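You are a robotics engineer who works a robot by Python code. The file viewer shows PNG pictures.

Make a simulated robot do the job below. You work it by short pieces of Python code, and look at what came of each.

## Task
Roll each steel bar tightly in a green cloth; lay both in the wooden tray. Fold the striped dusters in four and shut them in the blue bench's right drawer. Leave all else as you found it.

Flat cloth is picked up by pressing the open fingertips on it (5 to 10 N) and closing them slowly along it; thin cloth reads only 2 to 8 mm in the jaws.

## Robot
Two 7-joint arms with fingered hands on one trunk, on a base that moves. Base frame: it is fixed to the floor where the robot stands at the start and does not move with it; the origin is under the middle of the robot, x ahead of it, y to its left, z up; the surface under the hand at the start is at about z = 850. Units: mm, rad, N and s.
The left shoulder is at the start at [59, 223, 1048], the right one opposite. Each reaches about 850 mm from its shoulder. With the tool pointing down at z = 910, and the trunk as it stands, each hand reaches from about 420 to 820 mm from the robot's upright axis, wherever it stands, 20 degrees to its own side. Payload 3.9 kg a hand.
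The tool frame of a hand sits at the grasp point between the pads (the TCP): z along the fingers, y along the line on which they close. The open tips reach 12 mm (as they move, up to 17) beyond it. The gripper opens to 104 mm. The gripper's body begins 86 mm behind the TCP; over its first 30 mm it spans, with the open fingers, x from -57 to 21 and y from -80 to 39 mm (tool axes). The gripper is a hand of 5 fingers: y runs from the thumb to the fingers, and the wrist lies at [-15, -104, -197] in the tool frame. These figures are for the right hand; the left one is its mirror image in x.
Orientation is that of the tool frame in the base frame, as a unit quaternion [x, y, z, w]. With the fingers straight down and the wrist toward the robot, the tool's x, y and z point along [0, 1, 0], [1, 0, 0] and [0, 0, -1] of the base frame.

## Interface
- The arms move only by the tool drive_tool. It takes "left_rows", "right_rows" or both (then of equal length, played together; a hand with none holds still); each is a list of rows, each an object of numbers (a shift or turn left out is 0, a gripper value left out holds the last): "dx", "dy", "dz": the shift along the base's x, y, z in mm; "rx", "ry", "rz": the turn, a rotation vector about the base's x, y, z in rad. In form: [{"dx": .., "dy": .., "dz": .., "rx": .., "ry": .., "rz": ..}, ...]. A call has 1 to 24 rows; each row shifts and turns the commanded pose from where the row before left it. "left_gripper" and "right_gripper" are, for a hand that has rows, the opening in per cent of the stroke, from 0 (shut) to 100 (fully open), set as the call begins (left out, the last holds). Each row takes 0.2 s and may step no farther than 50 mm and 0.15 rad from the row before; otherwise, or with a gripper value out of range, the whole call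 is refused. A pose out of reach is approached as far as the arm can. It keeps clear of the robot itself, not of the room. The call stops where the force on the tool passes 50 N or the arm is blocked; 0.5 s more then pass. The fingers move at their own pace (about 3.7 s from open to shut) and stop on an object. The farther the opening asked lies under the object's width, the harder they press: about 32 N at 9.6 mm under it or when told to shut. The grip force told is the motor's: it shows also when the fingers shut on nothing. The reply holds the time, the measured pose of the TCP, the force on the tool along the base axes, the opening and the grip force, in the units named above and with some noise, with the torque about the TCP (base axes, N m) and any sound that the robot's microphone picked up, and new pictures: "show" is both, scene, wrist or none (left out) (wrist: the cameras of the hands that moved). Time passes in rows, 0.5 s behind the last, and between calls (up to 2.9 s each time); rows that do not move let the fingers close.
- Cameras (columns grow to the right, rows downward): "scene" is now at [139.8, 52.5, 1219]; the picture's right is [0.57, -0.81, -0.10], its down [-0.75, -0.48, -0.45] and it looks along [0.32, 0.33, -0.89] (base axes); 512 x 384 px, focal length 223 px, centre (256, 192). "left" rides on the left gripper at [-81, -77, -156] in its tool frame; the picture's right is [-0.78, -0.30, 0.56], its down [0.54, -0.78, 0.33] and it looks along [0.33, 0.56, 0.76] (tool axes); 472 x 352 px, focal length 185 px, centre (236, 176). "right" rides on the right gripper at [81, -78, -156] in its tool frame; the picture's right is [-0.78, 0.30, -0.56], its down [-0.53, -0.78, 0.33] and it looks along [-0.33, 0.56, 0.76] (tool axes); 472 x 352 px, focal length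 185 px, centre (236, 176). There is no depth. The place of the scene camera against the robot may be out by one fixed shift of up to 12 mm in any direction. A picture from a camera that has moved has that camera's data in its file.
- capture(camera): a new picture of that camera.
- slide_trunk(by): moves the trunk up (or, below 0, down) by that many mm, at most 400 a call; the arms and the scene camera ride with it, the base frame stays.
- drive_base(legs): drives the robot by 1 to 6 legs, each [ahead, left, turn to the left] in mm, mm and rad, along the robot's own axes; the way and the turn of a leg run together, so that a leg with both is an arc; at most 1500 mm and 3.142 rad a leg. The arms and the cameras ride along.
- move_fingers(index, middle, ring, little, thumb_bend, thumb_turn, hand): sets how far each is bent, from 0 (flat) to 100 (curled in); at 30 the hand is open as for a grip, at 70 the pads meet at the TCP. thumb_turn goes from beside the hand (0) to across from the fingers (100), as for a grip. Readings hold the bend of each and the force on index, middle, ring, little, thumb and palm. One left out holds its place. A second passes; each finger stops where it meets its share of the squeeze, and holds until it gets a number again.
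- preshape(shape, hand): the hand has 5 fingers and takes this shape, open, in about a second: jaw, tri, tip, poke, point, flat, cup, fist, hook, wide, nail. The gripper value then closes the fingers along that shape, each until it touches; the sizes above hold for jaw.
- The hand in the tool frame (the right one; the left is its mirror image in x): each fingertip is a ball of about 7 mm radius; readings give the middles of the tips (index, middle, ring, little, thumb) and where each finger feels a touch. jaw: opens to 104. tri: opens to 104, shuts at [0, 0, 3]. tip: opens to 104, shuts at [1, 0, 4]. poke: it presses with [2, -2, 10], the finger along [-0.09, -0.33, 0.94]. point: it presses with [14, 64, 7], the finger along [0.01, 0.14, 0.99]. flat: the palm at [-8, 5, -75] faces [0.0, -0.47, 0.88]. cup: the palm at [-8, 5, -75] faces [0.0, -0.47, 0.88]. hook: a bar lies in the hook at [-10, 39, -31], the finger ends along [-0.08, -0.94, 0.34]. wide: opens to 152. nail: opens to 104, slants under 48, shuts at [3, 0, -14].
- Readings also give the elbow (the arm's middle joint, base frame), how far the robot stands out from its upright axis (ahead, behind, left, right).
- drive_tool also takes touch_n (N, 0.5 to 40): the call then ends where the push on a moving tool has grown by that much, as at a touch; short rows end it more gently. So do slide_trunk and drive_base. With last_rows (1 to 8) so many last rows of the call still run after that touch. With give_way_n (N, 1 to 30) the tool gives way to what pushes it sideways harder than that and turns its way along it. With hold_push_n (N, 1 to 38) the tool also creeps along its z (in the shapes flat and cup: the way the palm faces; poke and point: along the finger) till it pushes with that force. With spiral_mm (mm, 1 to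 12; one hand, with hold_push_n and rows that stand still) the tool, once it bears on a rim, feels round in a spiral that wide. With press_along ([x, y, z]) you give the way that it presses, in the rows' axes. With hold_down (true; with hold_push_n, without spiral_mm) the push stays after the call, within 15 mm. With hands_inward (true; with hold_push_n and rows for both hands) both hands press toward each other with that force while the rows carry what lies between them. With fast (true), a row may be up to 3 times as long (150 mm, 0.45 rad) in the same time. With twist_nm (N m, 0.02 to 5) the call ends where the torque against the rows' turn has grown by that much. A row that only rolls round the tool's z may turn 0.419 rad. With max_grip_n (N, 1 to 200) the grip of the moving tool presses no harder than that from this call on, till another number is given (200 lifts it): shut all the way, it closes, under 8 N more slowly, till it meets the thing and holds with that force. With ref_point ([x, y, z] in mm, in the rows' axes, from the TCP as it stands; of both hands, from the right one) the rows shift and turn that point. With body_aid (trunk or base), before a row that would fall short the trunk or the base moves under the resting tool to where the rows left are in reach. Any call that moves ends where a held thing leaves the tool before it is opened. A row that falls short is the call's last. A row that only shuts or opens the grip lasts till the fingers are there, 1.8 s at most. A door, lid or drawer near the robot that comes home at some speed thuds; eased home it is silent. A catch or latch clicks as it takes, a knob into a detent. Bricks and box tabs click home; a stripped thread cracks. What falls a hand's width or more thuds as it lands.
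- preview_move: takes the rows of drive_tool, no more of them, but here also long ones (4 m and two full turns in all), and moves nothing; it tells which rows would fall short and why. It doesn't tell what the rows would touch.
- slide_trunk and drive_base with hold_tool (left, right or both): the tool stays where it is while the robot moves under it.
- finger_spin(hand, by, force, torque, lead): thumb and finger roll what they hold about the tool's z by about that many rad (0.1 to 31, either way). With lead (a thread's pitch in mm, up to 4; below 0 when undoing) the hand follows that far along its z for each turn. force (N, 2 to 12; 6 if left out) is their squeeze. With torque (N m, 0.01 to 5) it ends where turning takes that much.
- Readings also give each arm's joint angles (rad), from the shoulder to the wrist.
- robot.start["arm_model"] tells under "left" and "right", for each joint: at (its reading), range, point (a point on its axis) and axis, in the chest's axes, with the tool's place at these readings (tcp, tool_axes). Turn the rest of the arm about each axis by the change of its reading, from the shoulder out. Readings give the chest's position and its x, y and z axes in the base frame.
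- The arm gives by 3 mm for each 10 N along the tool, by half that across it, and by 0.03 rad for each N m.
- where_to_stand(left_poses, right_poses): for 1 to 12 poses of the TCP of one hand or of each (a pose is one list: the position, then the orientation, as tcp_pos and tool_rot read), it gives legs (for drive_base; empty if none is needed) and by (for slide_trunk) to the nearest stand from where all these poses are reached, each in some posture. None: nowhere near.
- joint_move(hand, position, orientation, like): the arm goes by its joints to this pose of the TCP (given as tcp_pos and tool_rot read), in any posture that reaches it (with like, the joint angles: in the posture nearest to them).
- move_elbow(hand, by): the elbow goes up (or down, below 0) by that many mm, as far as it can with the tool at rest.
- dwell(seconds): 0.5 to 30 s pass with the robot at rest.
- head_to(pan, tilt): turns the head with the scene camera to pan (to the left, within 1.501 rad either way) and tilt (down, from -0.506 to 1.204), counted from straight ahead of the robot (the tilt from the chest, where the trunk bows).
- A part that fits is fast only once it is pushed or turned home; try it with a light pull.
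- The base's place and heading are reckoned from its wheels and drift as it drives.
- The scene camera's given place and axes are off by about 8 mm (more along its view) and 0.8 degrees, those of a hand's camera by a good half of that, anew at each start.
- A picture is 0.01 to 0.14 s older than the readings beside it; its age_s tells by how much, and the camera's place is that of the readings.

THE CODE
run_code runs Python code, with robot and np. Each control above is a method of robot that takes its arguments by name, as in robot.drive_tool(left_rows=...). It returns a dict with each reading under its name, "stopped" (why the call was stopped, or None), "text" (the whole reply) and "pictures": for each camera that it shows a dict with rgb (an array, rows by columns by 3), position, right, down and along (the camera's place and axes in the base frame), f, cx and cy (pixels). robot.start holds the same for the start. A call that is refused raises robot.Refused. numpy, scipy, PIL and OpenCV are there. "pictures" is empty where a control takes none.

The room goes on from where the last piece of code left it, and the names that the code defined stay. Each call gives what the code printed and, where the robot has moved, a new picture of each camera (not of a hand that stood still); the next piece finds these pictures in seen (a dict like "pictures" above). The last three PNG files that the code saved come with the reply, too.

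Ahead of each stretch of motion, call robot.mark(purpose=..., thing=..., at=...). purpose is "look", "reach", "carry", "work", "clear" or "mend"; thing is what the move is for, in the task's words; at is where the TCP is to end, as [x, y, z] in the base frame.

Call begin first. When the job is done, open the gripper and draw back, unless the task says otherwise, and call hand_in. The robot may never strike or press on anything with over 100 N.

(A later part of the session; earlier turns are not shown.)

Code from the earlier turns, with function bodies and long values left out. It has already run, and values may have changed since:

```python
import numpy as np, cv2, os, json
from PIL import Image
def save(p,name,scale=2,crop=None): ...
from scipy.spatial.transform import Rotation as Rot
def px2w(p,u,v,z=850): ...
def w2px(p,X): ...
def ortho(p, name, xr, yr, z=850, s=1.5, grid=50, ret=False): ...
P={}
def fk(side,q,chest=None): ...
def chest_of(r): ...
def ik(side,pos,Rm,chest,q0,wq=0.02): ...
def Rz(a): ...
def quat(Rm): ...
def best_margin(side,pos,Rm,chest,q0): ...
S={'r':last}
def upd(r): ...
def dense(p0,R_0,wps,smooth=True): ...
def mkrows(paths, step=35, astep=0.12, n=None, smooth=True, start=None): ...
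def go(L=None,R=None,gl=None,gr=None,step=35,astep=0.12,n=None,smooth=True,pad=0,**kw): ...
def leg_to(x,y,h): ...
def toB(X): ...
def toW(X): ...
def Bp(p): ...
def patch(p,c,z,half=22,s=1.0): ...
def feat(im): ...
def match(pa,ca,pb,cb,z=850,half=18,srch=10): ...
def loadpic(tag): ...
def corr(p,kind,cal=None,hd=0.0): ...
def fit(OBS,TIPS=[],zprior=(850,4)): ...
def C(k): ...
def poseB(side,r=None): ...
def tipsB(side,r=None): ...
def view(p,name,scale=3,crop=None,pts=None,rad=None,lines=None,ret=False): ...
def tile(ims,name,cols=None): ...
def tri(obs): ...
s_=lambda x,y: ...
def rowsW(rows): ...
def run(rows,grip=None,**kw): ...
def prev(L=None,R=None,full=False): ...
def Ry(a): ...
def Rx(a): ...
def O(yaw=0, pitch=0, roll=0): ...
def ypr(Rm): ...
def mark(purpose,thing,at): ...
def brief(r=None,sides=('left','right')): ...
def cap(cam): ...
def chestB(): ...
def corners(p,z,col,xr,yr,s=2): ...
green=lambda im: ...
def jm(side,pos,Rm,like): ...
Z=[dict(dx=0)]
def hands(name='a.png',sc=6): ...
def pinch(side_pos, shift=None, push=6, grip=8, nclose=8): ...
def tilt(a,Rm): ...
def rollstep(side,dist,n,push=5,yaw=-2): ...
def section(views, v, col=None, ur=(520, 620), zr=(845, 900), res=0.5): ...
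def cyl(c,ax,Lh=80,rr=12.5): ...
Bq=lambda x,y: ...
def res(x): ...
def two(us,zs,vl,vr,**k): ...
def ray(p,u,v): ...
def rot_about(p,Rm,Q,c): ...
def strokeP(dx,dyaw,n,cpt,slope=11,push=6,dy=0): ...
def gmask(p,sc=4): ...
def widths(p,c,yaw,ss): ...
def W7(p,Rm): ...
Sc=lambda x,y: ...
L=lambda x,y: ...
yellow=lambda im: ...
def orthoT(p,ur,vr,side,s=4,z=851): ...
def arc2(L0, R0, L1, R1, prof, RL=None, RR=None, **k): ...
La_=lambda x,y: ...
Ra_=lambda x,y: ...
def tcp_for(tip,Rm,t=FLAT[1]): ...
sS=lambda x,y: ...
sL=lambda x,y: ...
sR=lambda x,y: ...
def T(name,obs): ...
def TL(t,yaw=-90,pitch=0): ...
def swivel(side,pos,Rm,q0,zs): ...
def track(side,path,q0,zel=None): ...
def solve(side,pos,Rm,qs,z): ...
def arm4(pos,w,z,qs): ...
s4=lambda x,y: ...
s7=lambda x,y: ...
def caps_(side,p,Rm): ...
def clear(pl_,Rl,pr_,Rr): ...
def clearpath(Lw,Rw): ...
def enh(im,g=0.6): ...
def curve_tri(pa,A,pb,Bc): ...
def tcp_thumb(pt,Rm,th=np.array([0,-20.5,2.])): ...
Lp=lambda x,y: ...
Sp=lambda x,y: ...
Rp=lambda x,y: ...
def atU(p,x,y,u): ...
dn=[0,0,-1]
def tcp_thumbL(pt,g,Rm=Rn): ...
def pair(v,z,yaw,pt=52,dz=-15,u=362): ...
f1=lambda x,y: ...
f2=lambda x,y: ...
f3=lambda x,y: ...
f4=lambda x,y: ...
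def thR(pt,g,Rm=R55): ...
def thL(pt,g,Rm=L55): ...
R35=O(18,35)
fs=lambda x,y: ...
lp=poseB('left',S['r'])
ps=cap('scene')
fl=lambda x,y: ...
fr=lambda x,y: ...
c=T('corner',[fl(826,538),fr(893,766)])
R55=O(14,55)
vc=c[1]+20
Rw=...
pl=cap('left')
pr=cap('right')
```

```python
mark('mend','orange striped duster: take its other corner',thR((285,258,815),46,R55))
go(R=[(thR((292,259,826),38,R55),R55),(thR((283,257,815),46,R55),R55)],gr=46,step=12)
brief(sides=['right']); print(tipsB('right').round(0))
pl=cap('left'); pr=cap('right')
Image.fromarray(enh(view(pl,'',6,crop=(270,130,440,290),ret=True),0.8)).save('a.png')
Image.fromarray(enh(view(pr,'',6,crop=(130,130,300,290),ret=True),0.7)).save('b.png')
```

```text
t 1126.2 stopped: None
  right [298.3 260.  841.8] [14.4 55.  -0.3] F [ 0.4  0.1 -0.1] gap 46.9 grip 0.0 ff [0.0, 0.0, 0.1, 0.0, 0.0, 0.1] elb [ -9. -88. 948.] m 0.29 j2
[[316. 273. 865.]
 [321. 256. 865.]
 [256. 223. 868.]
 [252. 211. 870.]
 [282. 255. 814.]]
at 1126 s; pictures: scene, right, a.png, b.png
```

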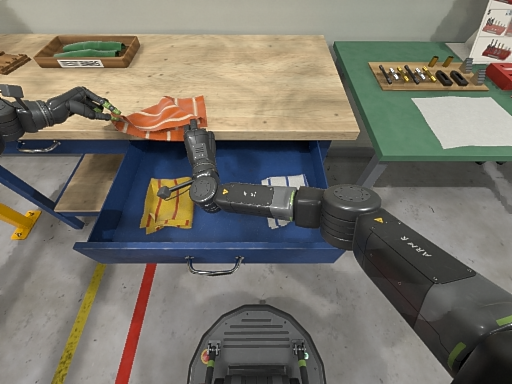

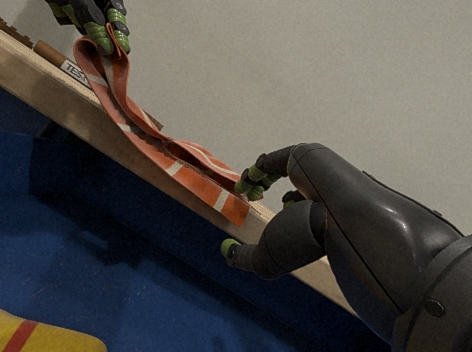

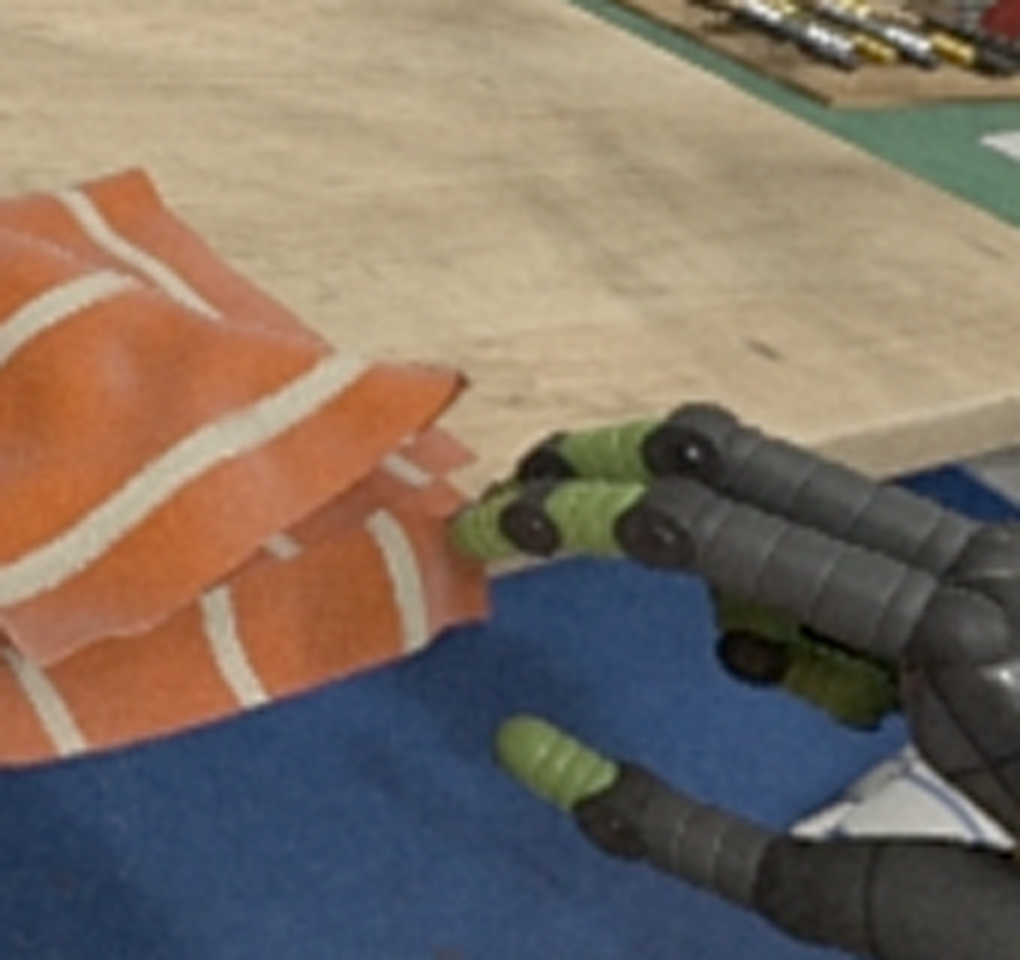

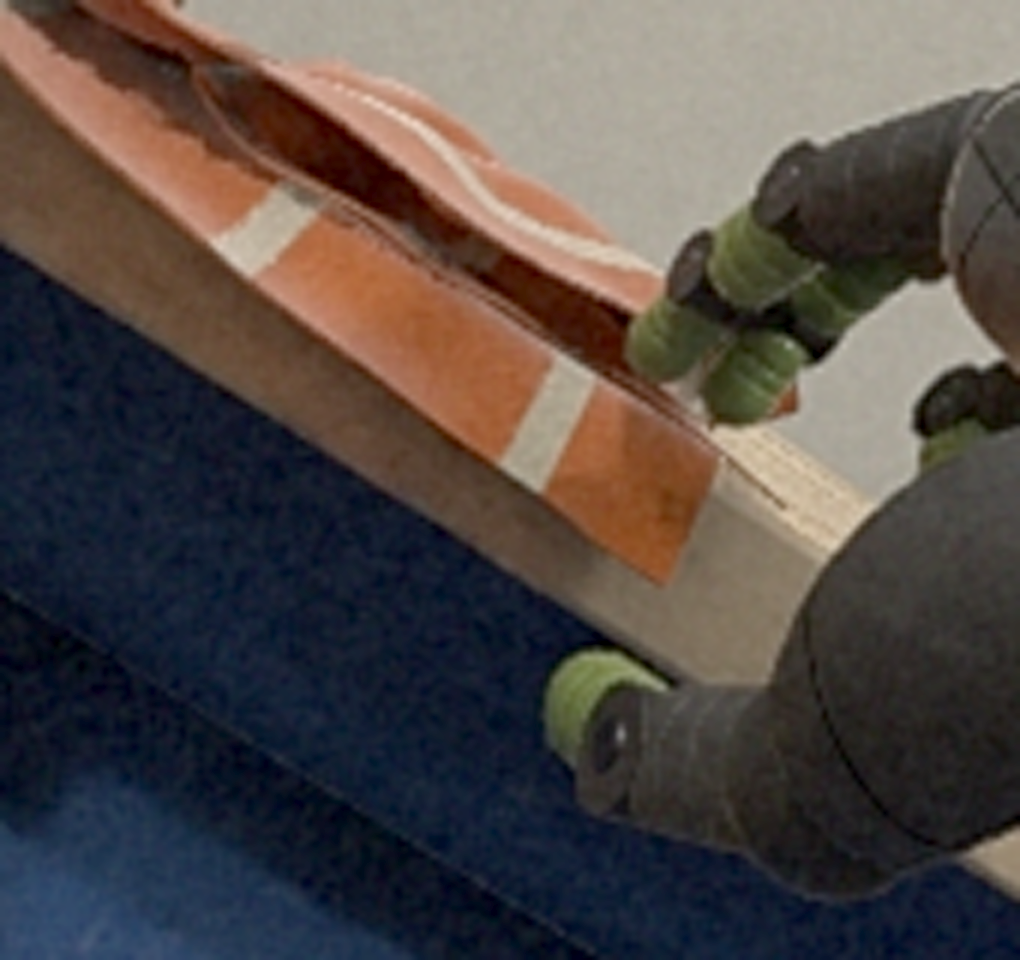

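```python
fl=lambda x,y:(pl,(270+x/6,130+y/6)); fr=lambda x,y:(pr,(130+x/6,130+y/6))
T('corner',[fl(490,617),fr(666,585)]); T('s5 end',[fl(415,648),fr(522,480)]); T('s4 end',[fl(255,703),fr(232,258)]); T('thumb',[fl(528,748),fr(597,700)])
```

```text
corner [309.8 248.1 830.7] [[0.0, -0.0], [-0.1, 0.0]]
s5 end [306.6 280.8 832.4] [[0.3, -0.2], [-0.5, 0.2]]
s4 end [302.1 341.7 837.6] [[0.2, -0.3], [-0.5, 0.1]]
thumb [281.  254.9 815.7] [[0.2, -0.1], [-0.3, 0.1]]
at 1126 s; pictures: none, as the robot has not moved
```

```python
Rw=[(thR((317,266,816),46,R55),R55),(thR((318,266,840),40,R55),R55),(thR((319,266,856),32,R55),R55)]
prev(R=Rw)
go(R=Rw[:1],step=12); go(R=Rw[1:],gr=30,step=9)
brief(sides=['right']); print(tipsB('right').round(0))
pl=cap('left'); pr=cap('right')
Image.fromarray(enh(view(pl,'',6,crop=(270,110,440,270),ret=True),0.8)).save('a.png')
Image.fromarray(enh(view(pr,'',6,crop=(130,130,300,290),ret=True),0.7)).save('b.png')
```

```text
PREV: every row is in reach
t 1128.7 stopped: stopped in row 4 (right hand): the held thing left the tool; the commanded pose is now the measured one
  right [330.2 268.5 876.7] [14.  54.9  0.2] F [ 0.3  0.2 -0.4] gap 32.0 grip 0.0 ff [0.0, 0.0, 0.1, 0.0, 0.0, 0.0] elb [  1. -75. 970.] m 0.25 j2
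  >> stopped in row 4 (right hand): the held thing left the tool; the commanded pose is now the measured one
[[345. 280. 894.]
 [348. 263. 893.]
 [288. 232. 903.]
 [286. 220. 905.]
 [319. 265. 857.]]
at 1129 s; pictures: scene, right, a.png, b.png
```

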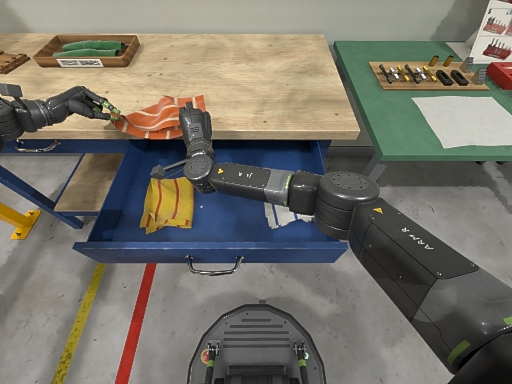

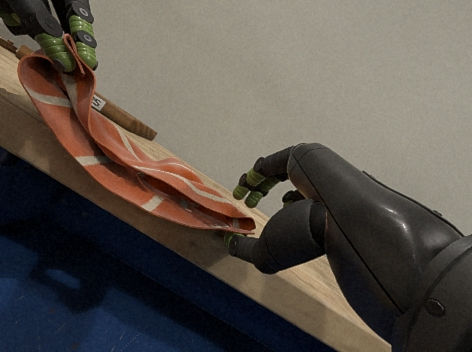

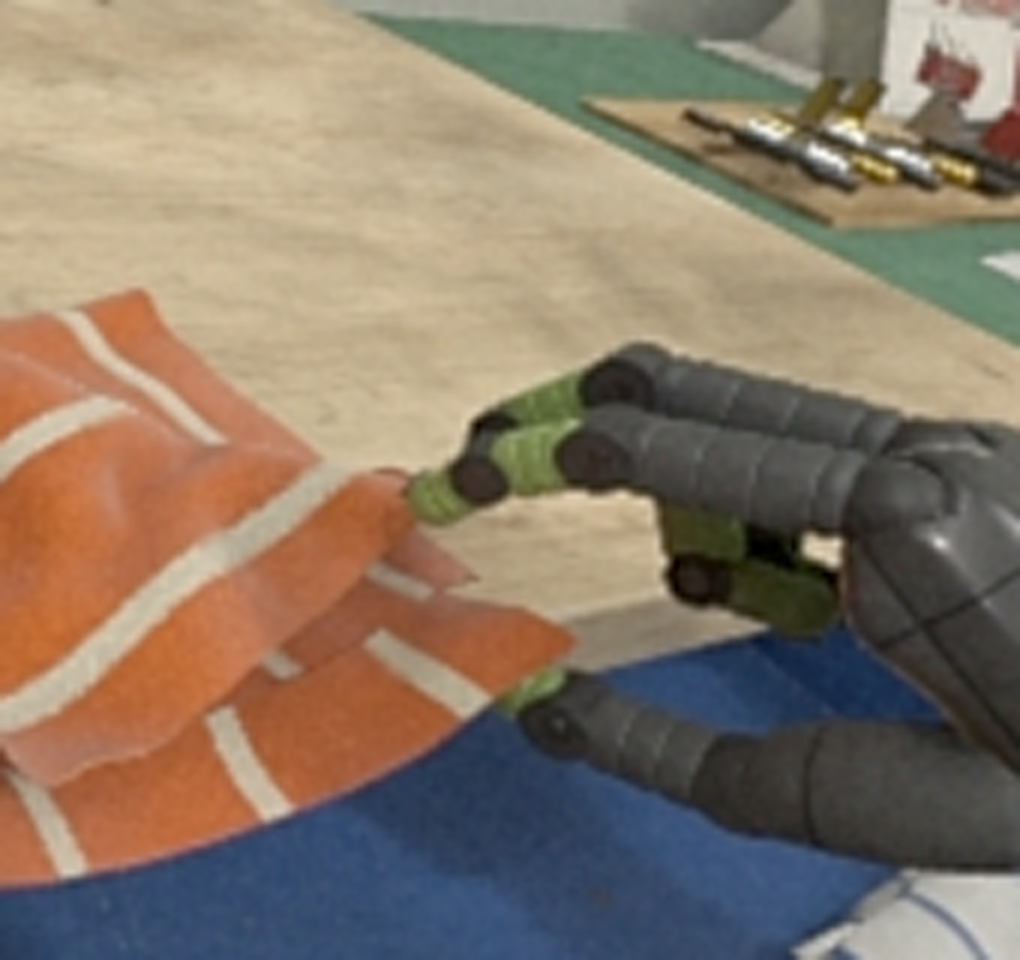

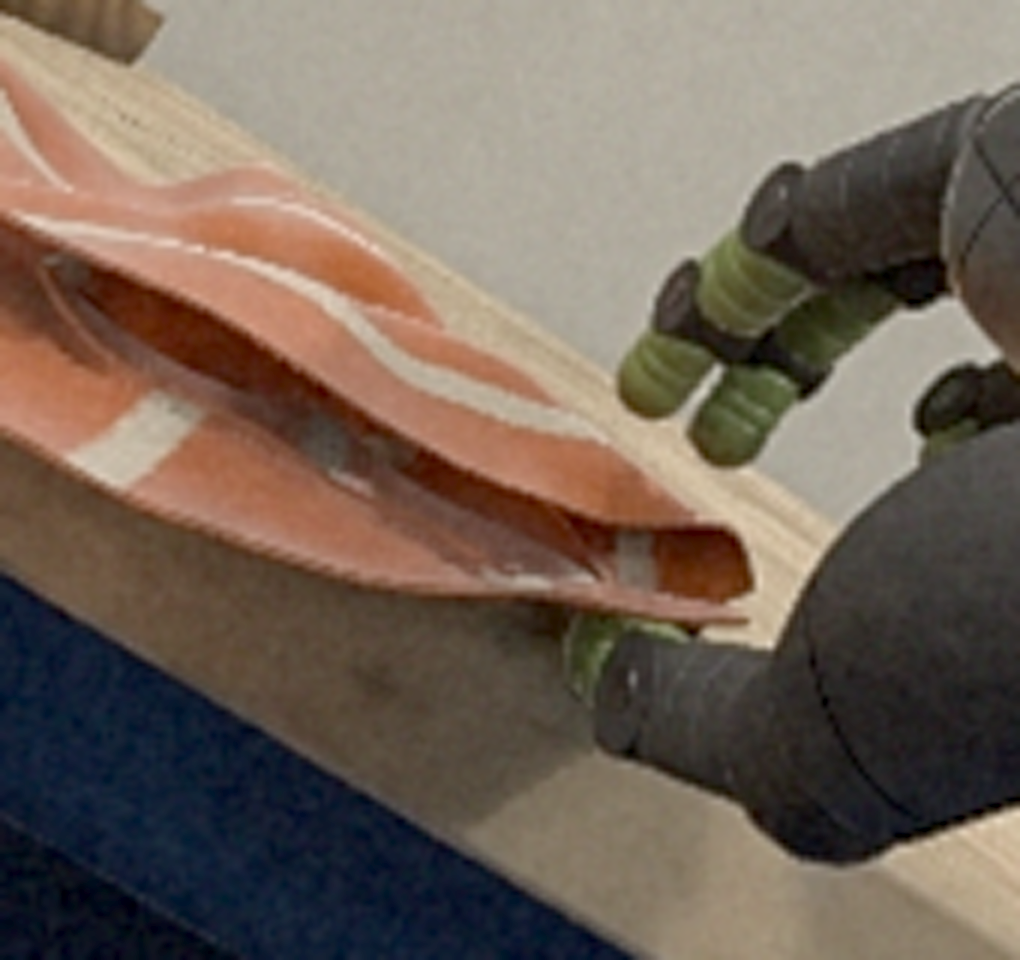

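```python
fl=lambda x,y:(pl,(270+x/6,110+y/6)); fr=lambda x,y:(pr,(130+x/6,130+y/6))
T('corner',[fl(577,640),fr(748,621)]); T('s5 end',[fl(472,711),fr(512,585)])
go(R=[(thR((321,266,858),2,R55),R55)],gr=0,n=6,pad=2,max_grip_n=11)
brief(); print(tipsB('right').round(0))
pl=cap('left'); pr=cap('right')
Image.fromarray(enh(view(pl,'',6,crop=(270,110,440,270),ret=True),0.8)).save('a.png')
Image.fromarray(enh(view(pr,'',6,crop=(130,130,300,290),ret=True),0.7)).save('b.png')
```

```text
corner [308.1 252.1 874. ] [[0.2, -0.1], [-0.3, 0.1]]
s5 end [303.6 285.3 861. ] [[0.1, -0.1], [-0.1, 0.1]]
t 1130.9 stopped: None
  left [326.6 467.8 911.7] [  0.2  14.2 -50.6] F [-0.1  0.5  0.3] gap 0.0 grip 11.3 ff [0.0, 0.0, 0.0, 0.1, 0.0, 0.0] elb [ -98.  554. 1028.] m 0.42 j5
  right [323.4 266.6 866.6] [14.  54.9  0.2] F [ 0.3  0.1 -0.1] gap 0.0 grip 11.4 ff [0.1, 0.0, 0.1, 0.0, 0.1, 0.0] elb [ -2. -78. 963.] m 0.25 j2
[[326. 277. 866.]
 [331. 260. 866.]
 [278. 229. 895.]
 [275. 217. 897.]
 [323. 266. 858.]]
at 1131 s; pictures: scene, right, a.png, b.png
```

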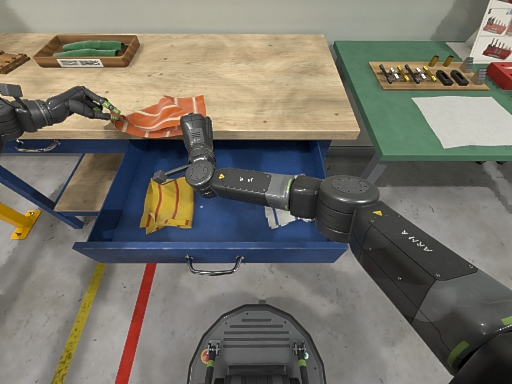

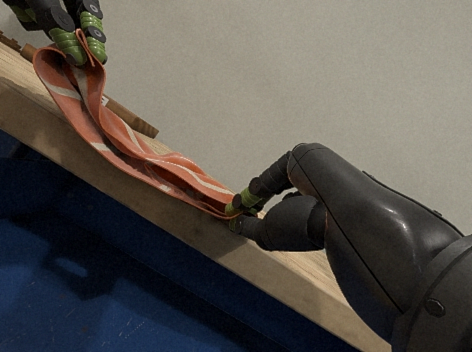

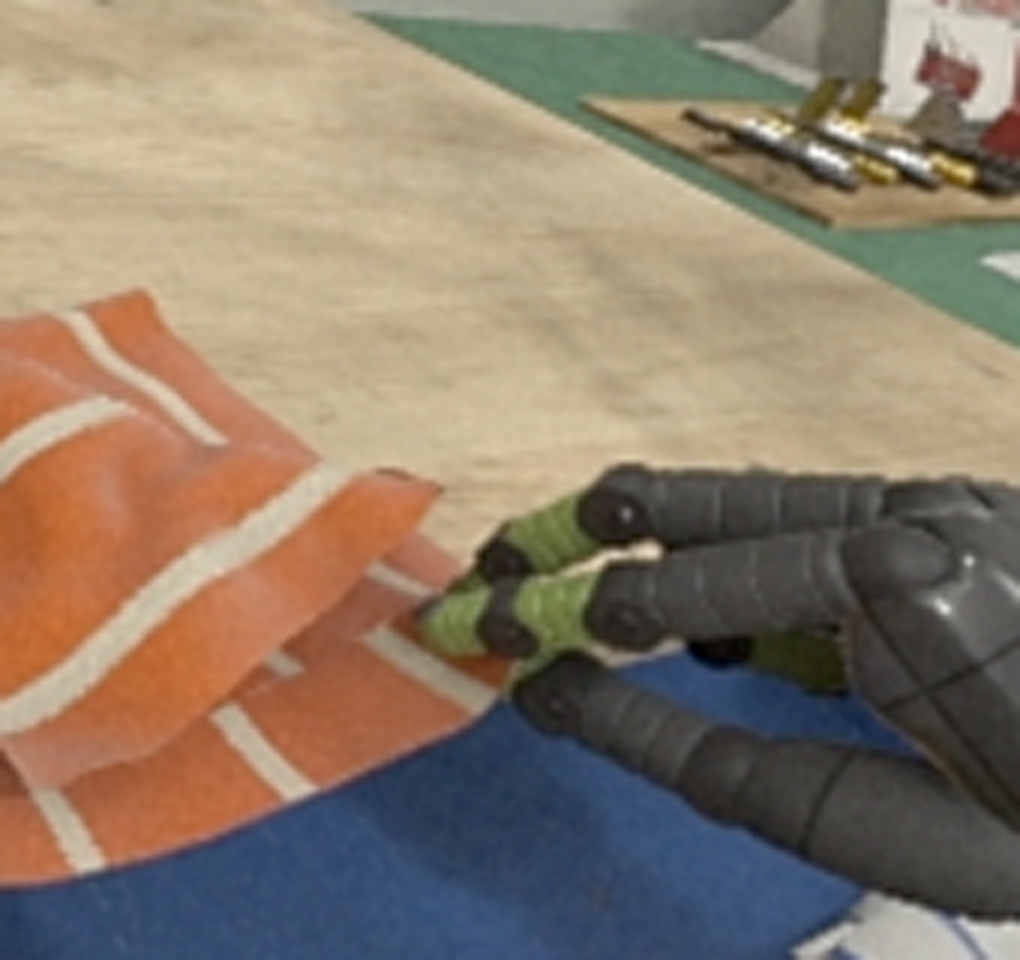

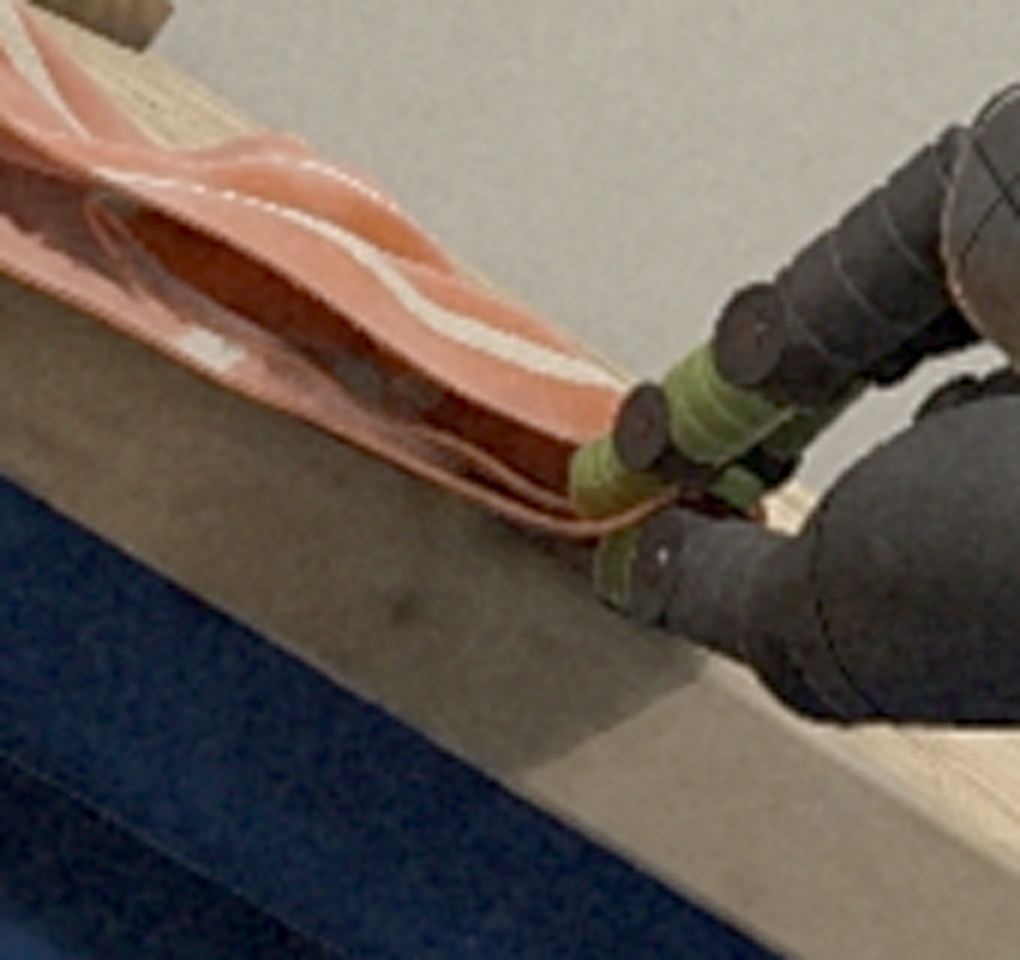

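```python
Lw=[((338,462,965),O(0,16,-42)),((350,425,1050),O(0,18,-30)),((350,350,1140),O(-4,18,-18)),((335,285,1205),O(-8,14,-10)),((305,268,1205),O(-10,12,-8))]
Rw=[((335,245,935),O(14,46)),((350,200,1040),O(14,34)),((350,122,1138),O(14,22)),((335,55,1205),O(14,14)),((305,38,1205),O(14,12))]
prev(L=Lw,R=Rw); clearpath(Lw,Rw)
```

```text
PREV: every row is in reach
clear [(np.float64(165.8), 6, 4), (np.float64(162.1), 0, 0), (np.float64(120.4), 0, 0), (np.float64(99.5), 0, 0), (np.float64(95.8), 0, 0)]
at 1131 s; pictures: scene
```

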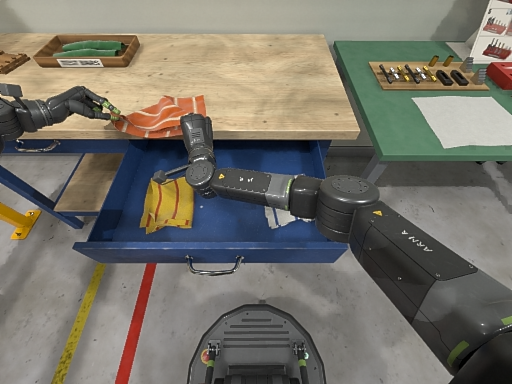

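```python
mark('mend','orange striped duster: hang it open',(305,268,1205))
go(L=Lw,R=Rw,step=24); brief()
pl=cap('left'); pr=cap('right'); ps=cap('scene'); P['f1']=ps
view(ps,'s0.png',4,crop=(120,0,350,200))
tile([view(pl,'',2,ret=True),view(pr,'',2,ret=True)],'a.png',2)
```

```text
t 1135.2 stopped: None
  left [ 304.5  265.3 1206.9] [-9.9 12.6 -8.2] F [ 0.7 -6.1  0.5] gap 0.0 grip 11.3 ff [0.0, 0.1, 0.0, 0.1, 0.1, 0.0] elb [ -47.  491. 1232.] m 0.79 j6
  right [ 303.5   40.3 1206.2] [14.1 12.3  0.2] F [ 0.   6.6 -0.7] gap 0.0 grip 10.9 ff [0.0, 0.0, 0.0, 0.1, 0.0, 0.0] elb [  21. -216. 1208.] m 0.52 j6
at 1137 s; pictures: scene, right, left, s0.png, a.png
```

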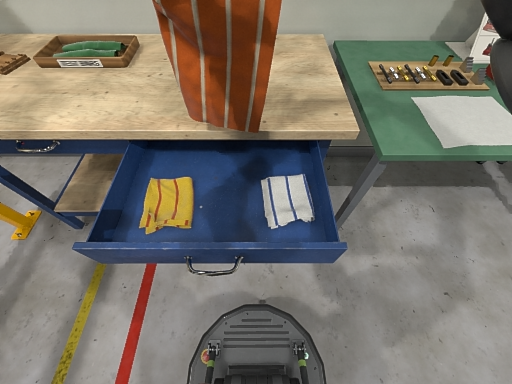

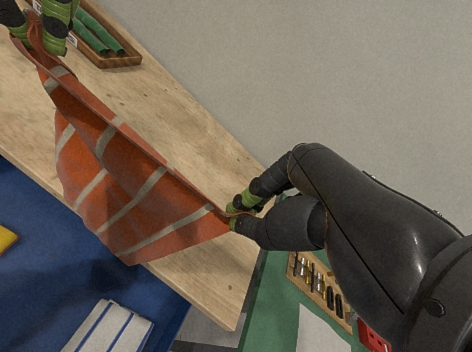

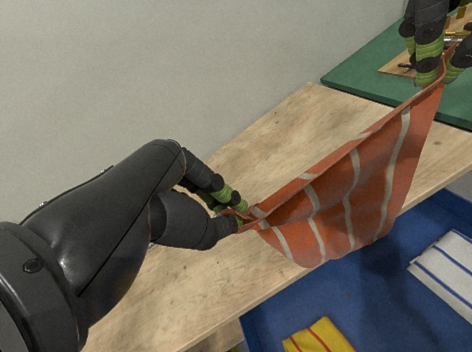

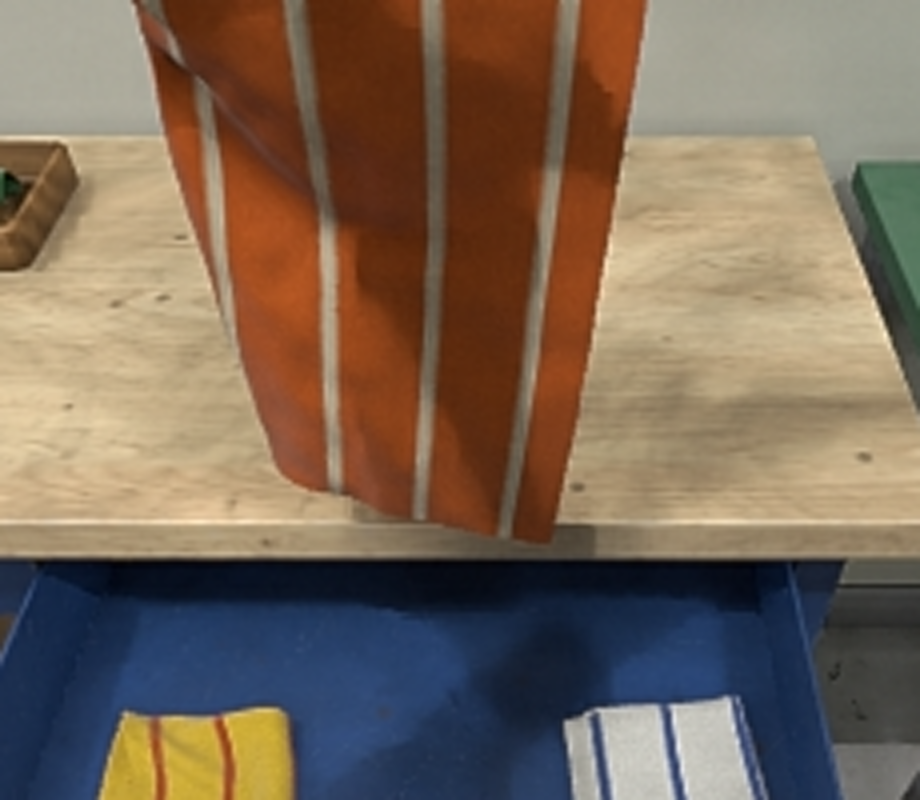

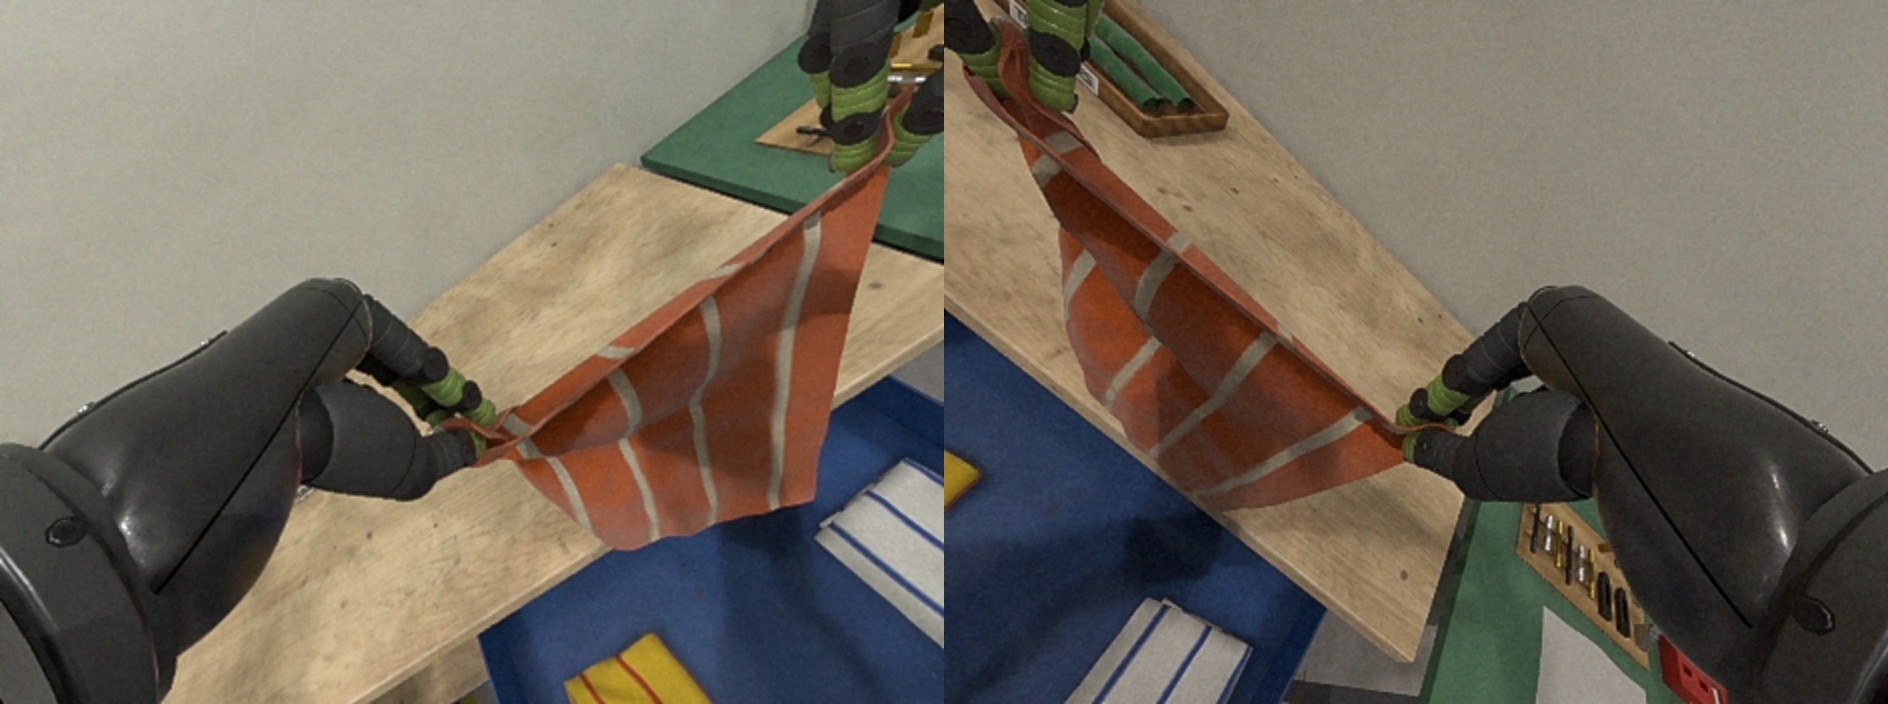

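```python
go(L=[((305,258,1205),None)],R=[((305,45,1205),None)],step=10); brief()
print(S['r']['left_joint angles'])
print([(j['range']) for j in robot.start['arm_model']['left']['joints']] if 'joints' in robot.start['arm_model']['left'] else robot.start['arm_model']['left'].keys())
ax=np.array([0,104,197.]); ax/=np.linalg.norm(ax)
Rb0=O(-10,14)
def spin(th,Rb=Rb0): return Rb@Rot.from_rotvec(-np.radians(th)*ax).as_matrix()
for th in (60,120,180): print(th,spin(th).round(2).T.tolist())
Lw=[((305,260,1205),spin(t)) for t in (30,60,90,120,150,180)]
prev(L=Lw); rp=poseB('right',S['r']); clearpath(Lw,[rp]*6)
```

```text
t 1139.2 stopped: None
  left [ 305.3  261.  1203.8] [-9.9 12.3 -8. ] F [-0.3 -0.8  0. ] gap 0.0 grip 11.1 ff [0.0, 0.0, 0.0, 0.1, 0.1, 0.0] elb [ -46.  488. 1232.] m 0.78 j6
  right [ 306.9   42.6 1204.1] [13.7 12.1 -0.1] F [0.1 1.6 0. ] gap 0.0 grip 11.1 ff [0.0, 0.0, 0.0, 0.0, 0.0, 0.0] elb [  22. -212. 1208.] m 0.52 j6
[2.108, 0.67, -1.449, 1.311, 1.506, -1.223, 0.56]
dict_keys(['at', 'range', 'point', 'axis', 'slides', 'tcp', 'tool_axes'])
60 [[-0.55, 0.6, -0.58], [0.76, 0.64, -0.05], [0.34, -0.47, -0.81]]
120 [[-0.72, -0.38, -0.58], [0.12, 0.76, -0.64], [0.68, -0.53, -0.5]]
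180 [[-0.17, -0.98, -0.0], [-0.34, 0.06, -0.94], [0.92, -0.16, -0.35]]
PREV: left hand would fall short: row 5, 6 (row 5: joint 6, 7 at its end (1 is at the shoulder); short by 1.0 mm and 0.052 rad; another posture of the arm reaches the last pose; with body_aid the robot looks for a place from which the rows are in reach)
clear [(np.float64(73.8), 0, 0), (np.float64(73.8), 0, 0), (np.float64(111.1), 0, 0), (np.float64(118.8), 3, 0), (np.float64(112.8), 3, 0), (np.float64(106.8), 2, 0)]
at 1140 s; pictures: scene, left
```

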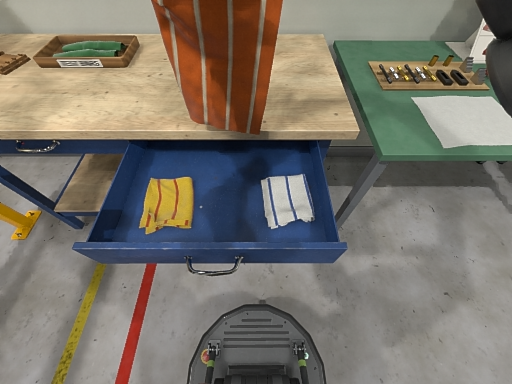

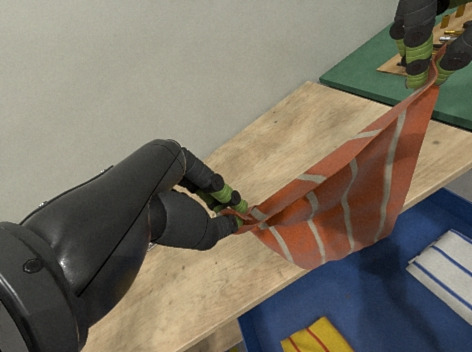

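```python
print(robot.start['arm_model']['left']['range'])
def LS(th,yaw,pt): return spin(th,O(yaw,pt))
seq=[(30,-14,20),(60,-18,27),(90,-20,33),(120,-22,36),(150,-22,36),(175,-22,36)]
Lw=[((305,256,1205),LS(*s)) for s in seq]
prev(L=Lw); clearpath(Lw,[rp]*6); print(Lw[-1][1].round(2).T.tolist())
```

```text
[[-1.15192, 2.96706], [-0.40143, 2.56563], [-2.56563, 2.56563], [0.03491, 2.51327], [-2.86234, 2.86234], [-2.00713, 2.00713], [-3.00197, 3.00197]]
PREV: every row is in reach
clear [(np.float64(75.6), 0, 0), (np.float64(75.6), 0, 0), (np.float64(114.8), 0, 0), (np.float64(160.4), 0, 0), (np.float64(164.1), 2, 0), (np.float64(153.8), 2, 0)]
[[-0.41, -0.91, -0.08], [0.06, 0.06, -1.0], [0.91, -0.41, 0.03]]
at 1140 s; pictures: scene
```

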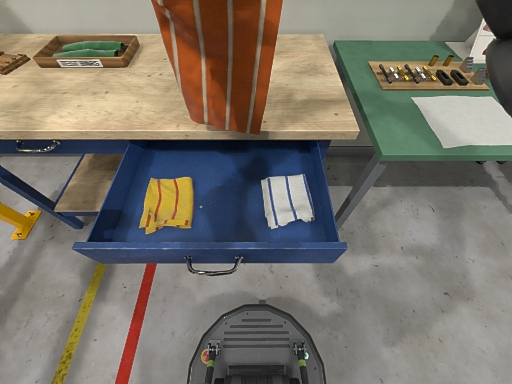

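```python
mark('mend','orange striped duster: untwist the held corner',(305,256,1205))
go(L=Lw[:4],astep=0.14,touch_n=5); brief()
pl=cap('left'); pr=cap('right'); ps=cap('scene')
view(ps,'s0.png',4,crop=(120,0,350,200))
tile([view(pl,'',2,ret=True),view(pr,'',2,ret=True)],'a.png',2)
```

```text
t 1143.0 stopped: None
  left [ 304.9  256.  1204.5] [ 51.6 -37.1 -76.8] F [-0.2  0.8  0. ] gap 0.0 grip 11.5 ff [0.0, 0.1, 0.0, 0.0, 0.0, 0.0] elb [ -70.  539. 1174.] m 0.25 j7
  right [ 307.2   43.  1204.1] [13.7 12.1 -0.1] F [-0.2 -0.1  0.2] gap 0.0 grip 10.9 ff [0.0, 0.1, 0.0, 0.0, 0.0, 0.0] elb [  22. -212. 1208.] m 0.52 j6
at 1145 s; pictures: scene, left, s0.png, a.png
```

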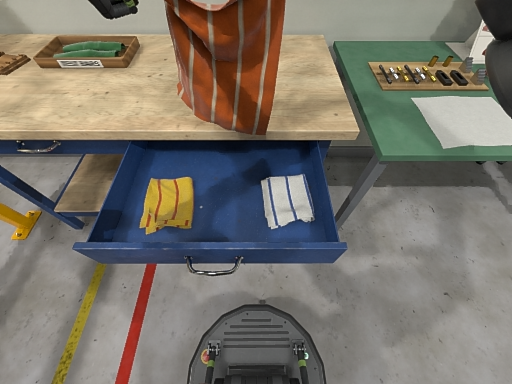

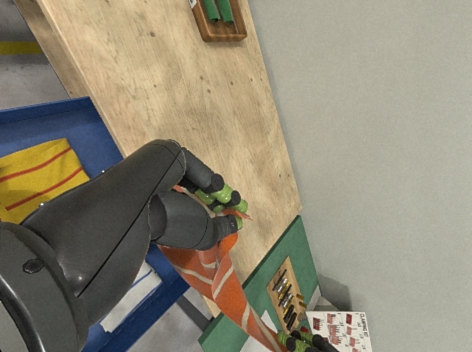

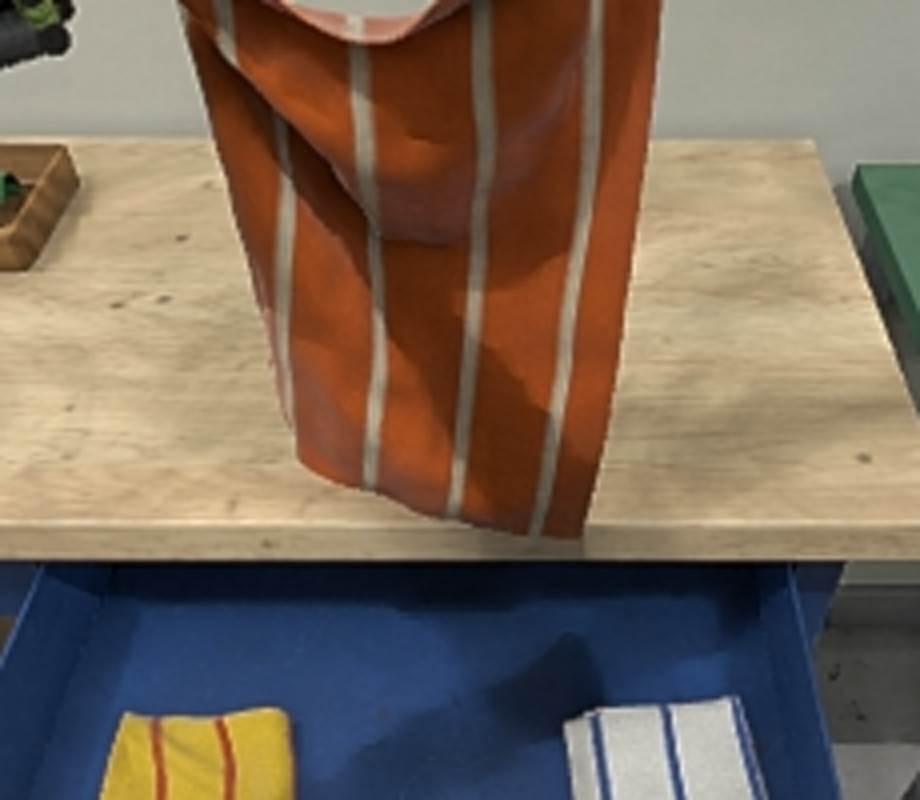

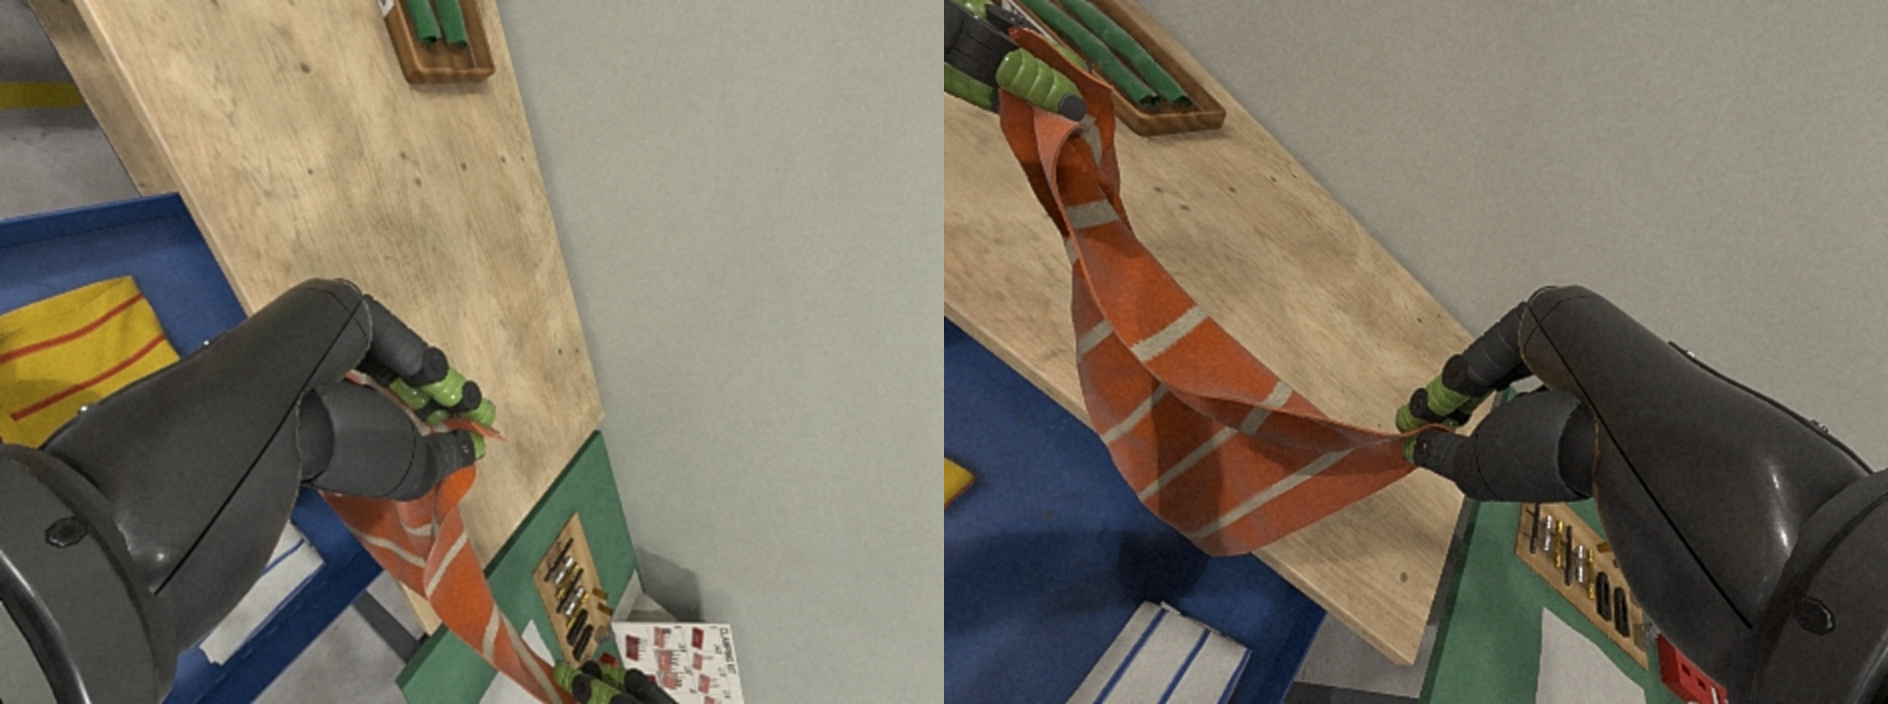

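```python
print(S['r']['left_joint angles'])
Lw=[((305,272,1208),LS(148,-22,36)),((305,290,1212),LS(175,-22,36))]
prev(L=Lw)
go(L=Lw,astep=0.12,touch_n=3); brief(); print(S['r']['left_joint angles'])
pl=cap('left'); pr=cap('right'); ps=cap('scene')
view(ps,'s0.png',4,crop=(120,0,350,200))
tile([view(pl,'',2,ret=True),view(pr,'',2,ret=True)],'a.png',2)
```

```text
[1.906, 0.873, -1.325, 1.751, 1.147, -1.152, 2.747]
PREV: every row is in reach
t 1149.0 stopped: None
  left [ 305.2  289.2 1212. ] [  44.2  -85.2 -111.6] F [-0.3 -0.4  0.1] gap 0.0 grip 11.1 ff [0.0, 0.1, 0.0, 0.0, 0.0, 0.1] elb [  21.  366. 1021.] m -0.02 j7
  right [ 307.3   42.3 1204.1] [13.7 12.1 -0.1] F [-0.2  0.1  0.1] gap 0.0 grip 11.3 ff [0.1, 0.0, 0.0, 0.0, 0.0, 0.0] elb [  22. -212. 1208.] m 0.52 j6
[1.311, 0.204, -0.042, 1.702, 0.55, -1.941, 3.023]
at 1151 s; pictures: scene, left, s0.png, a.png
```

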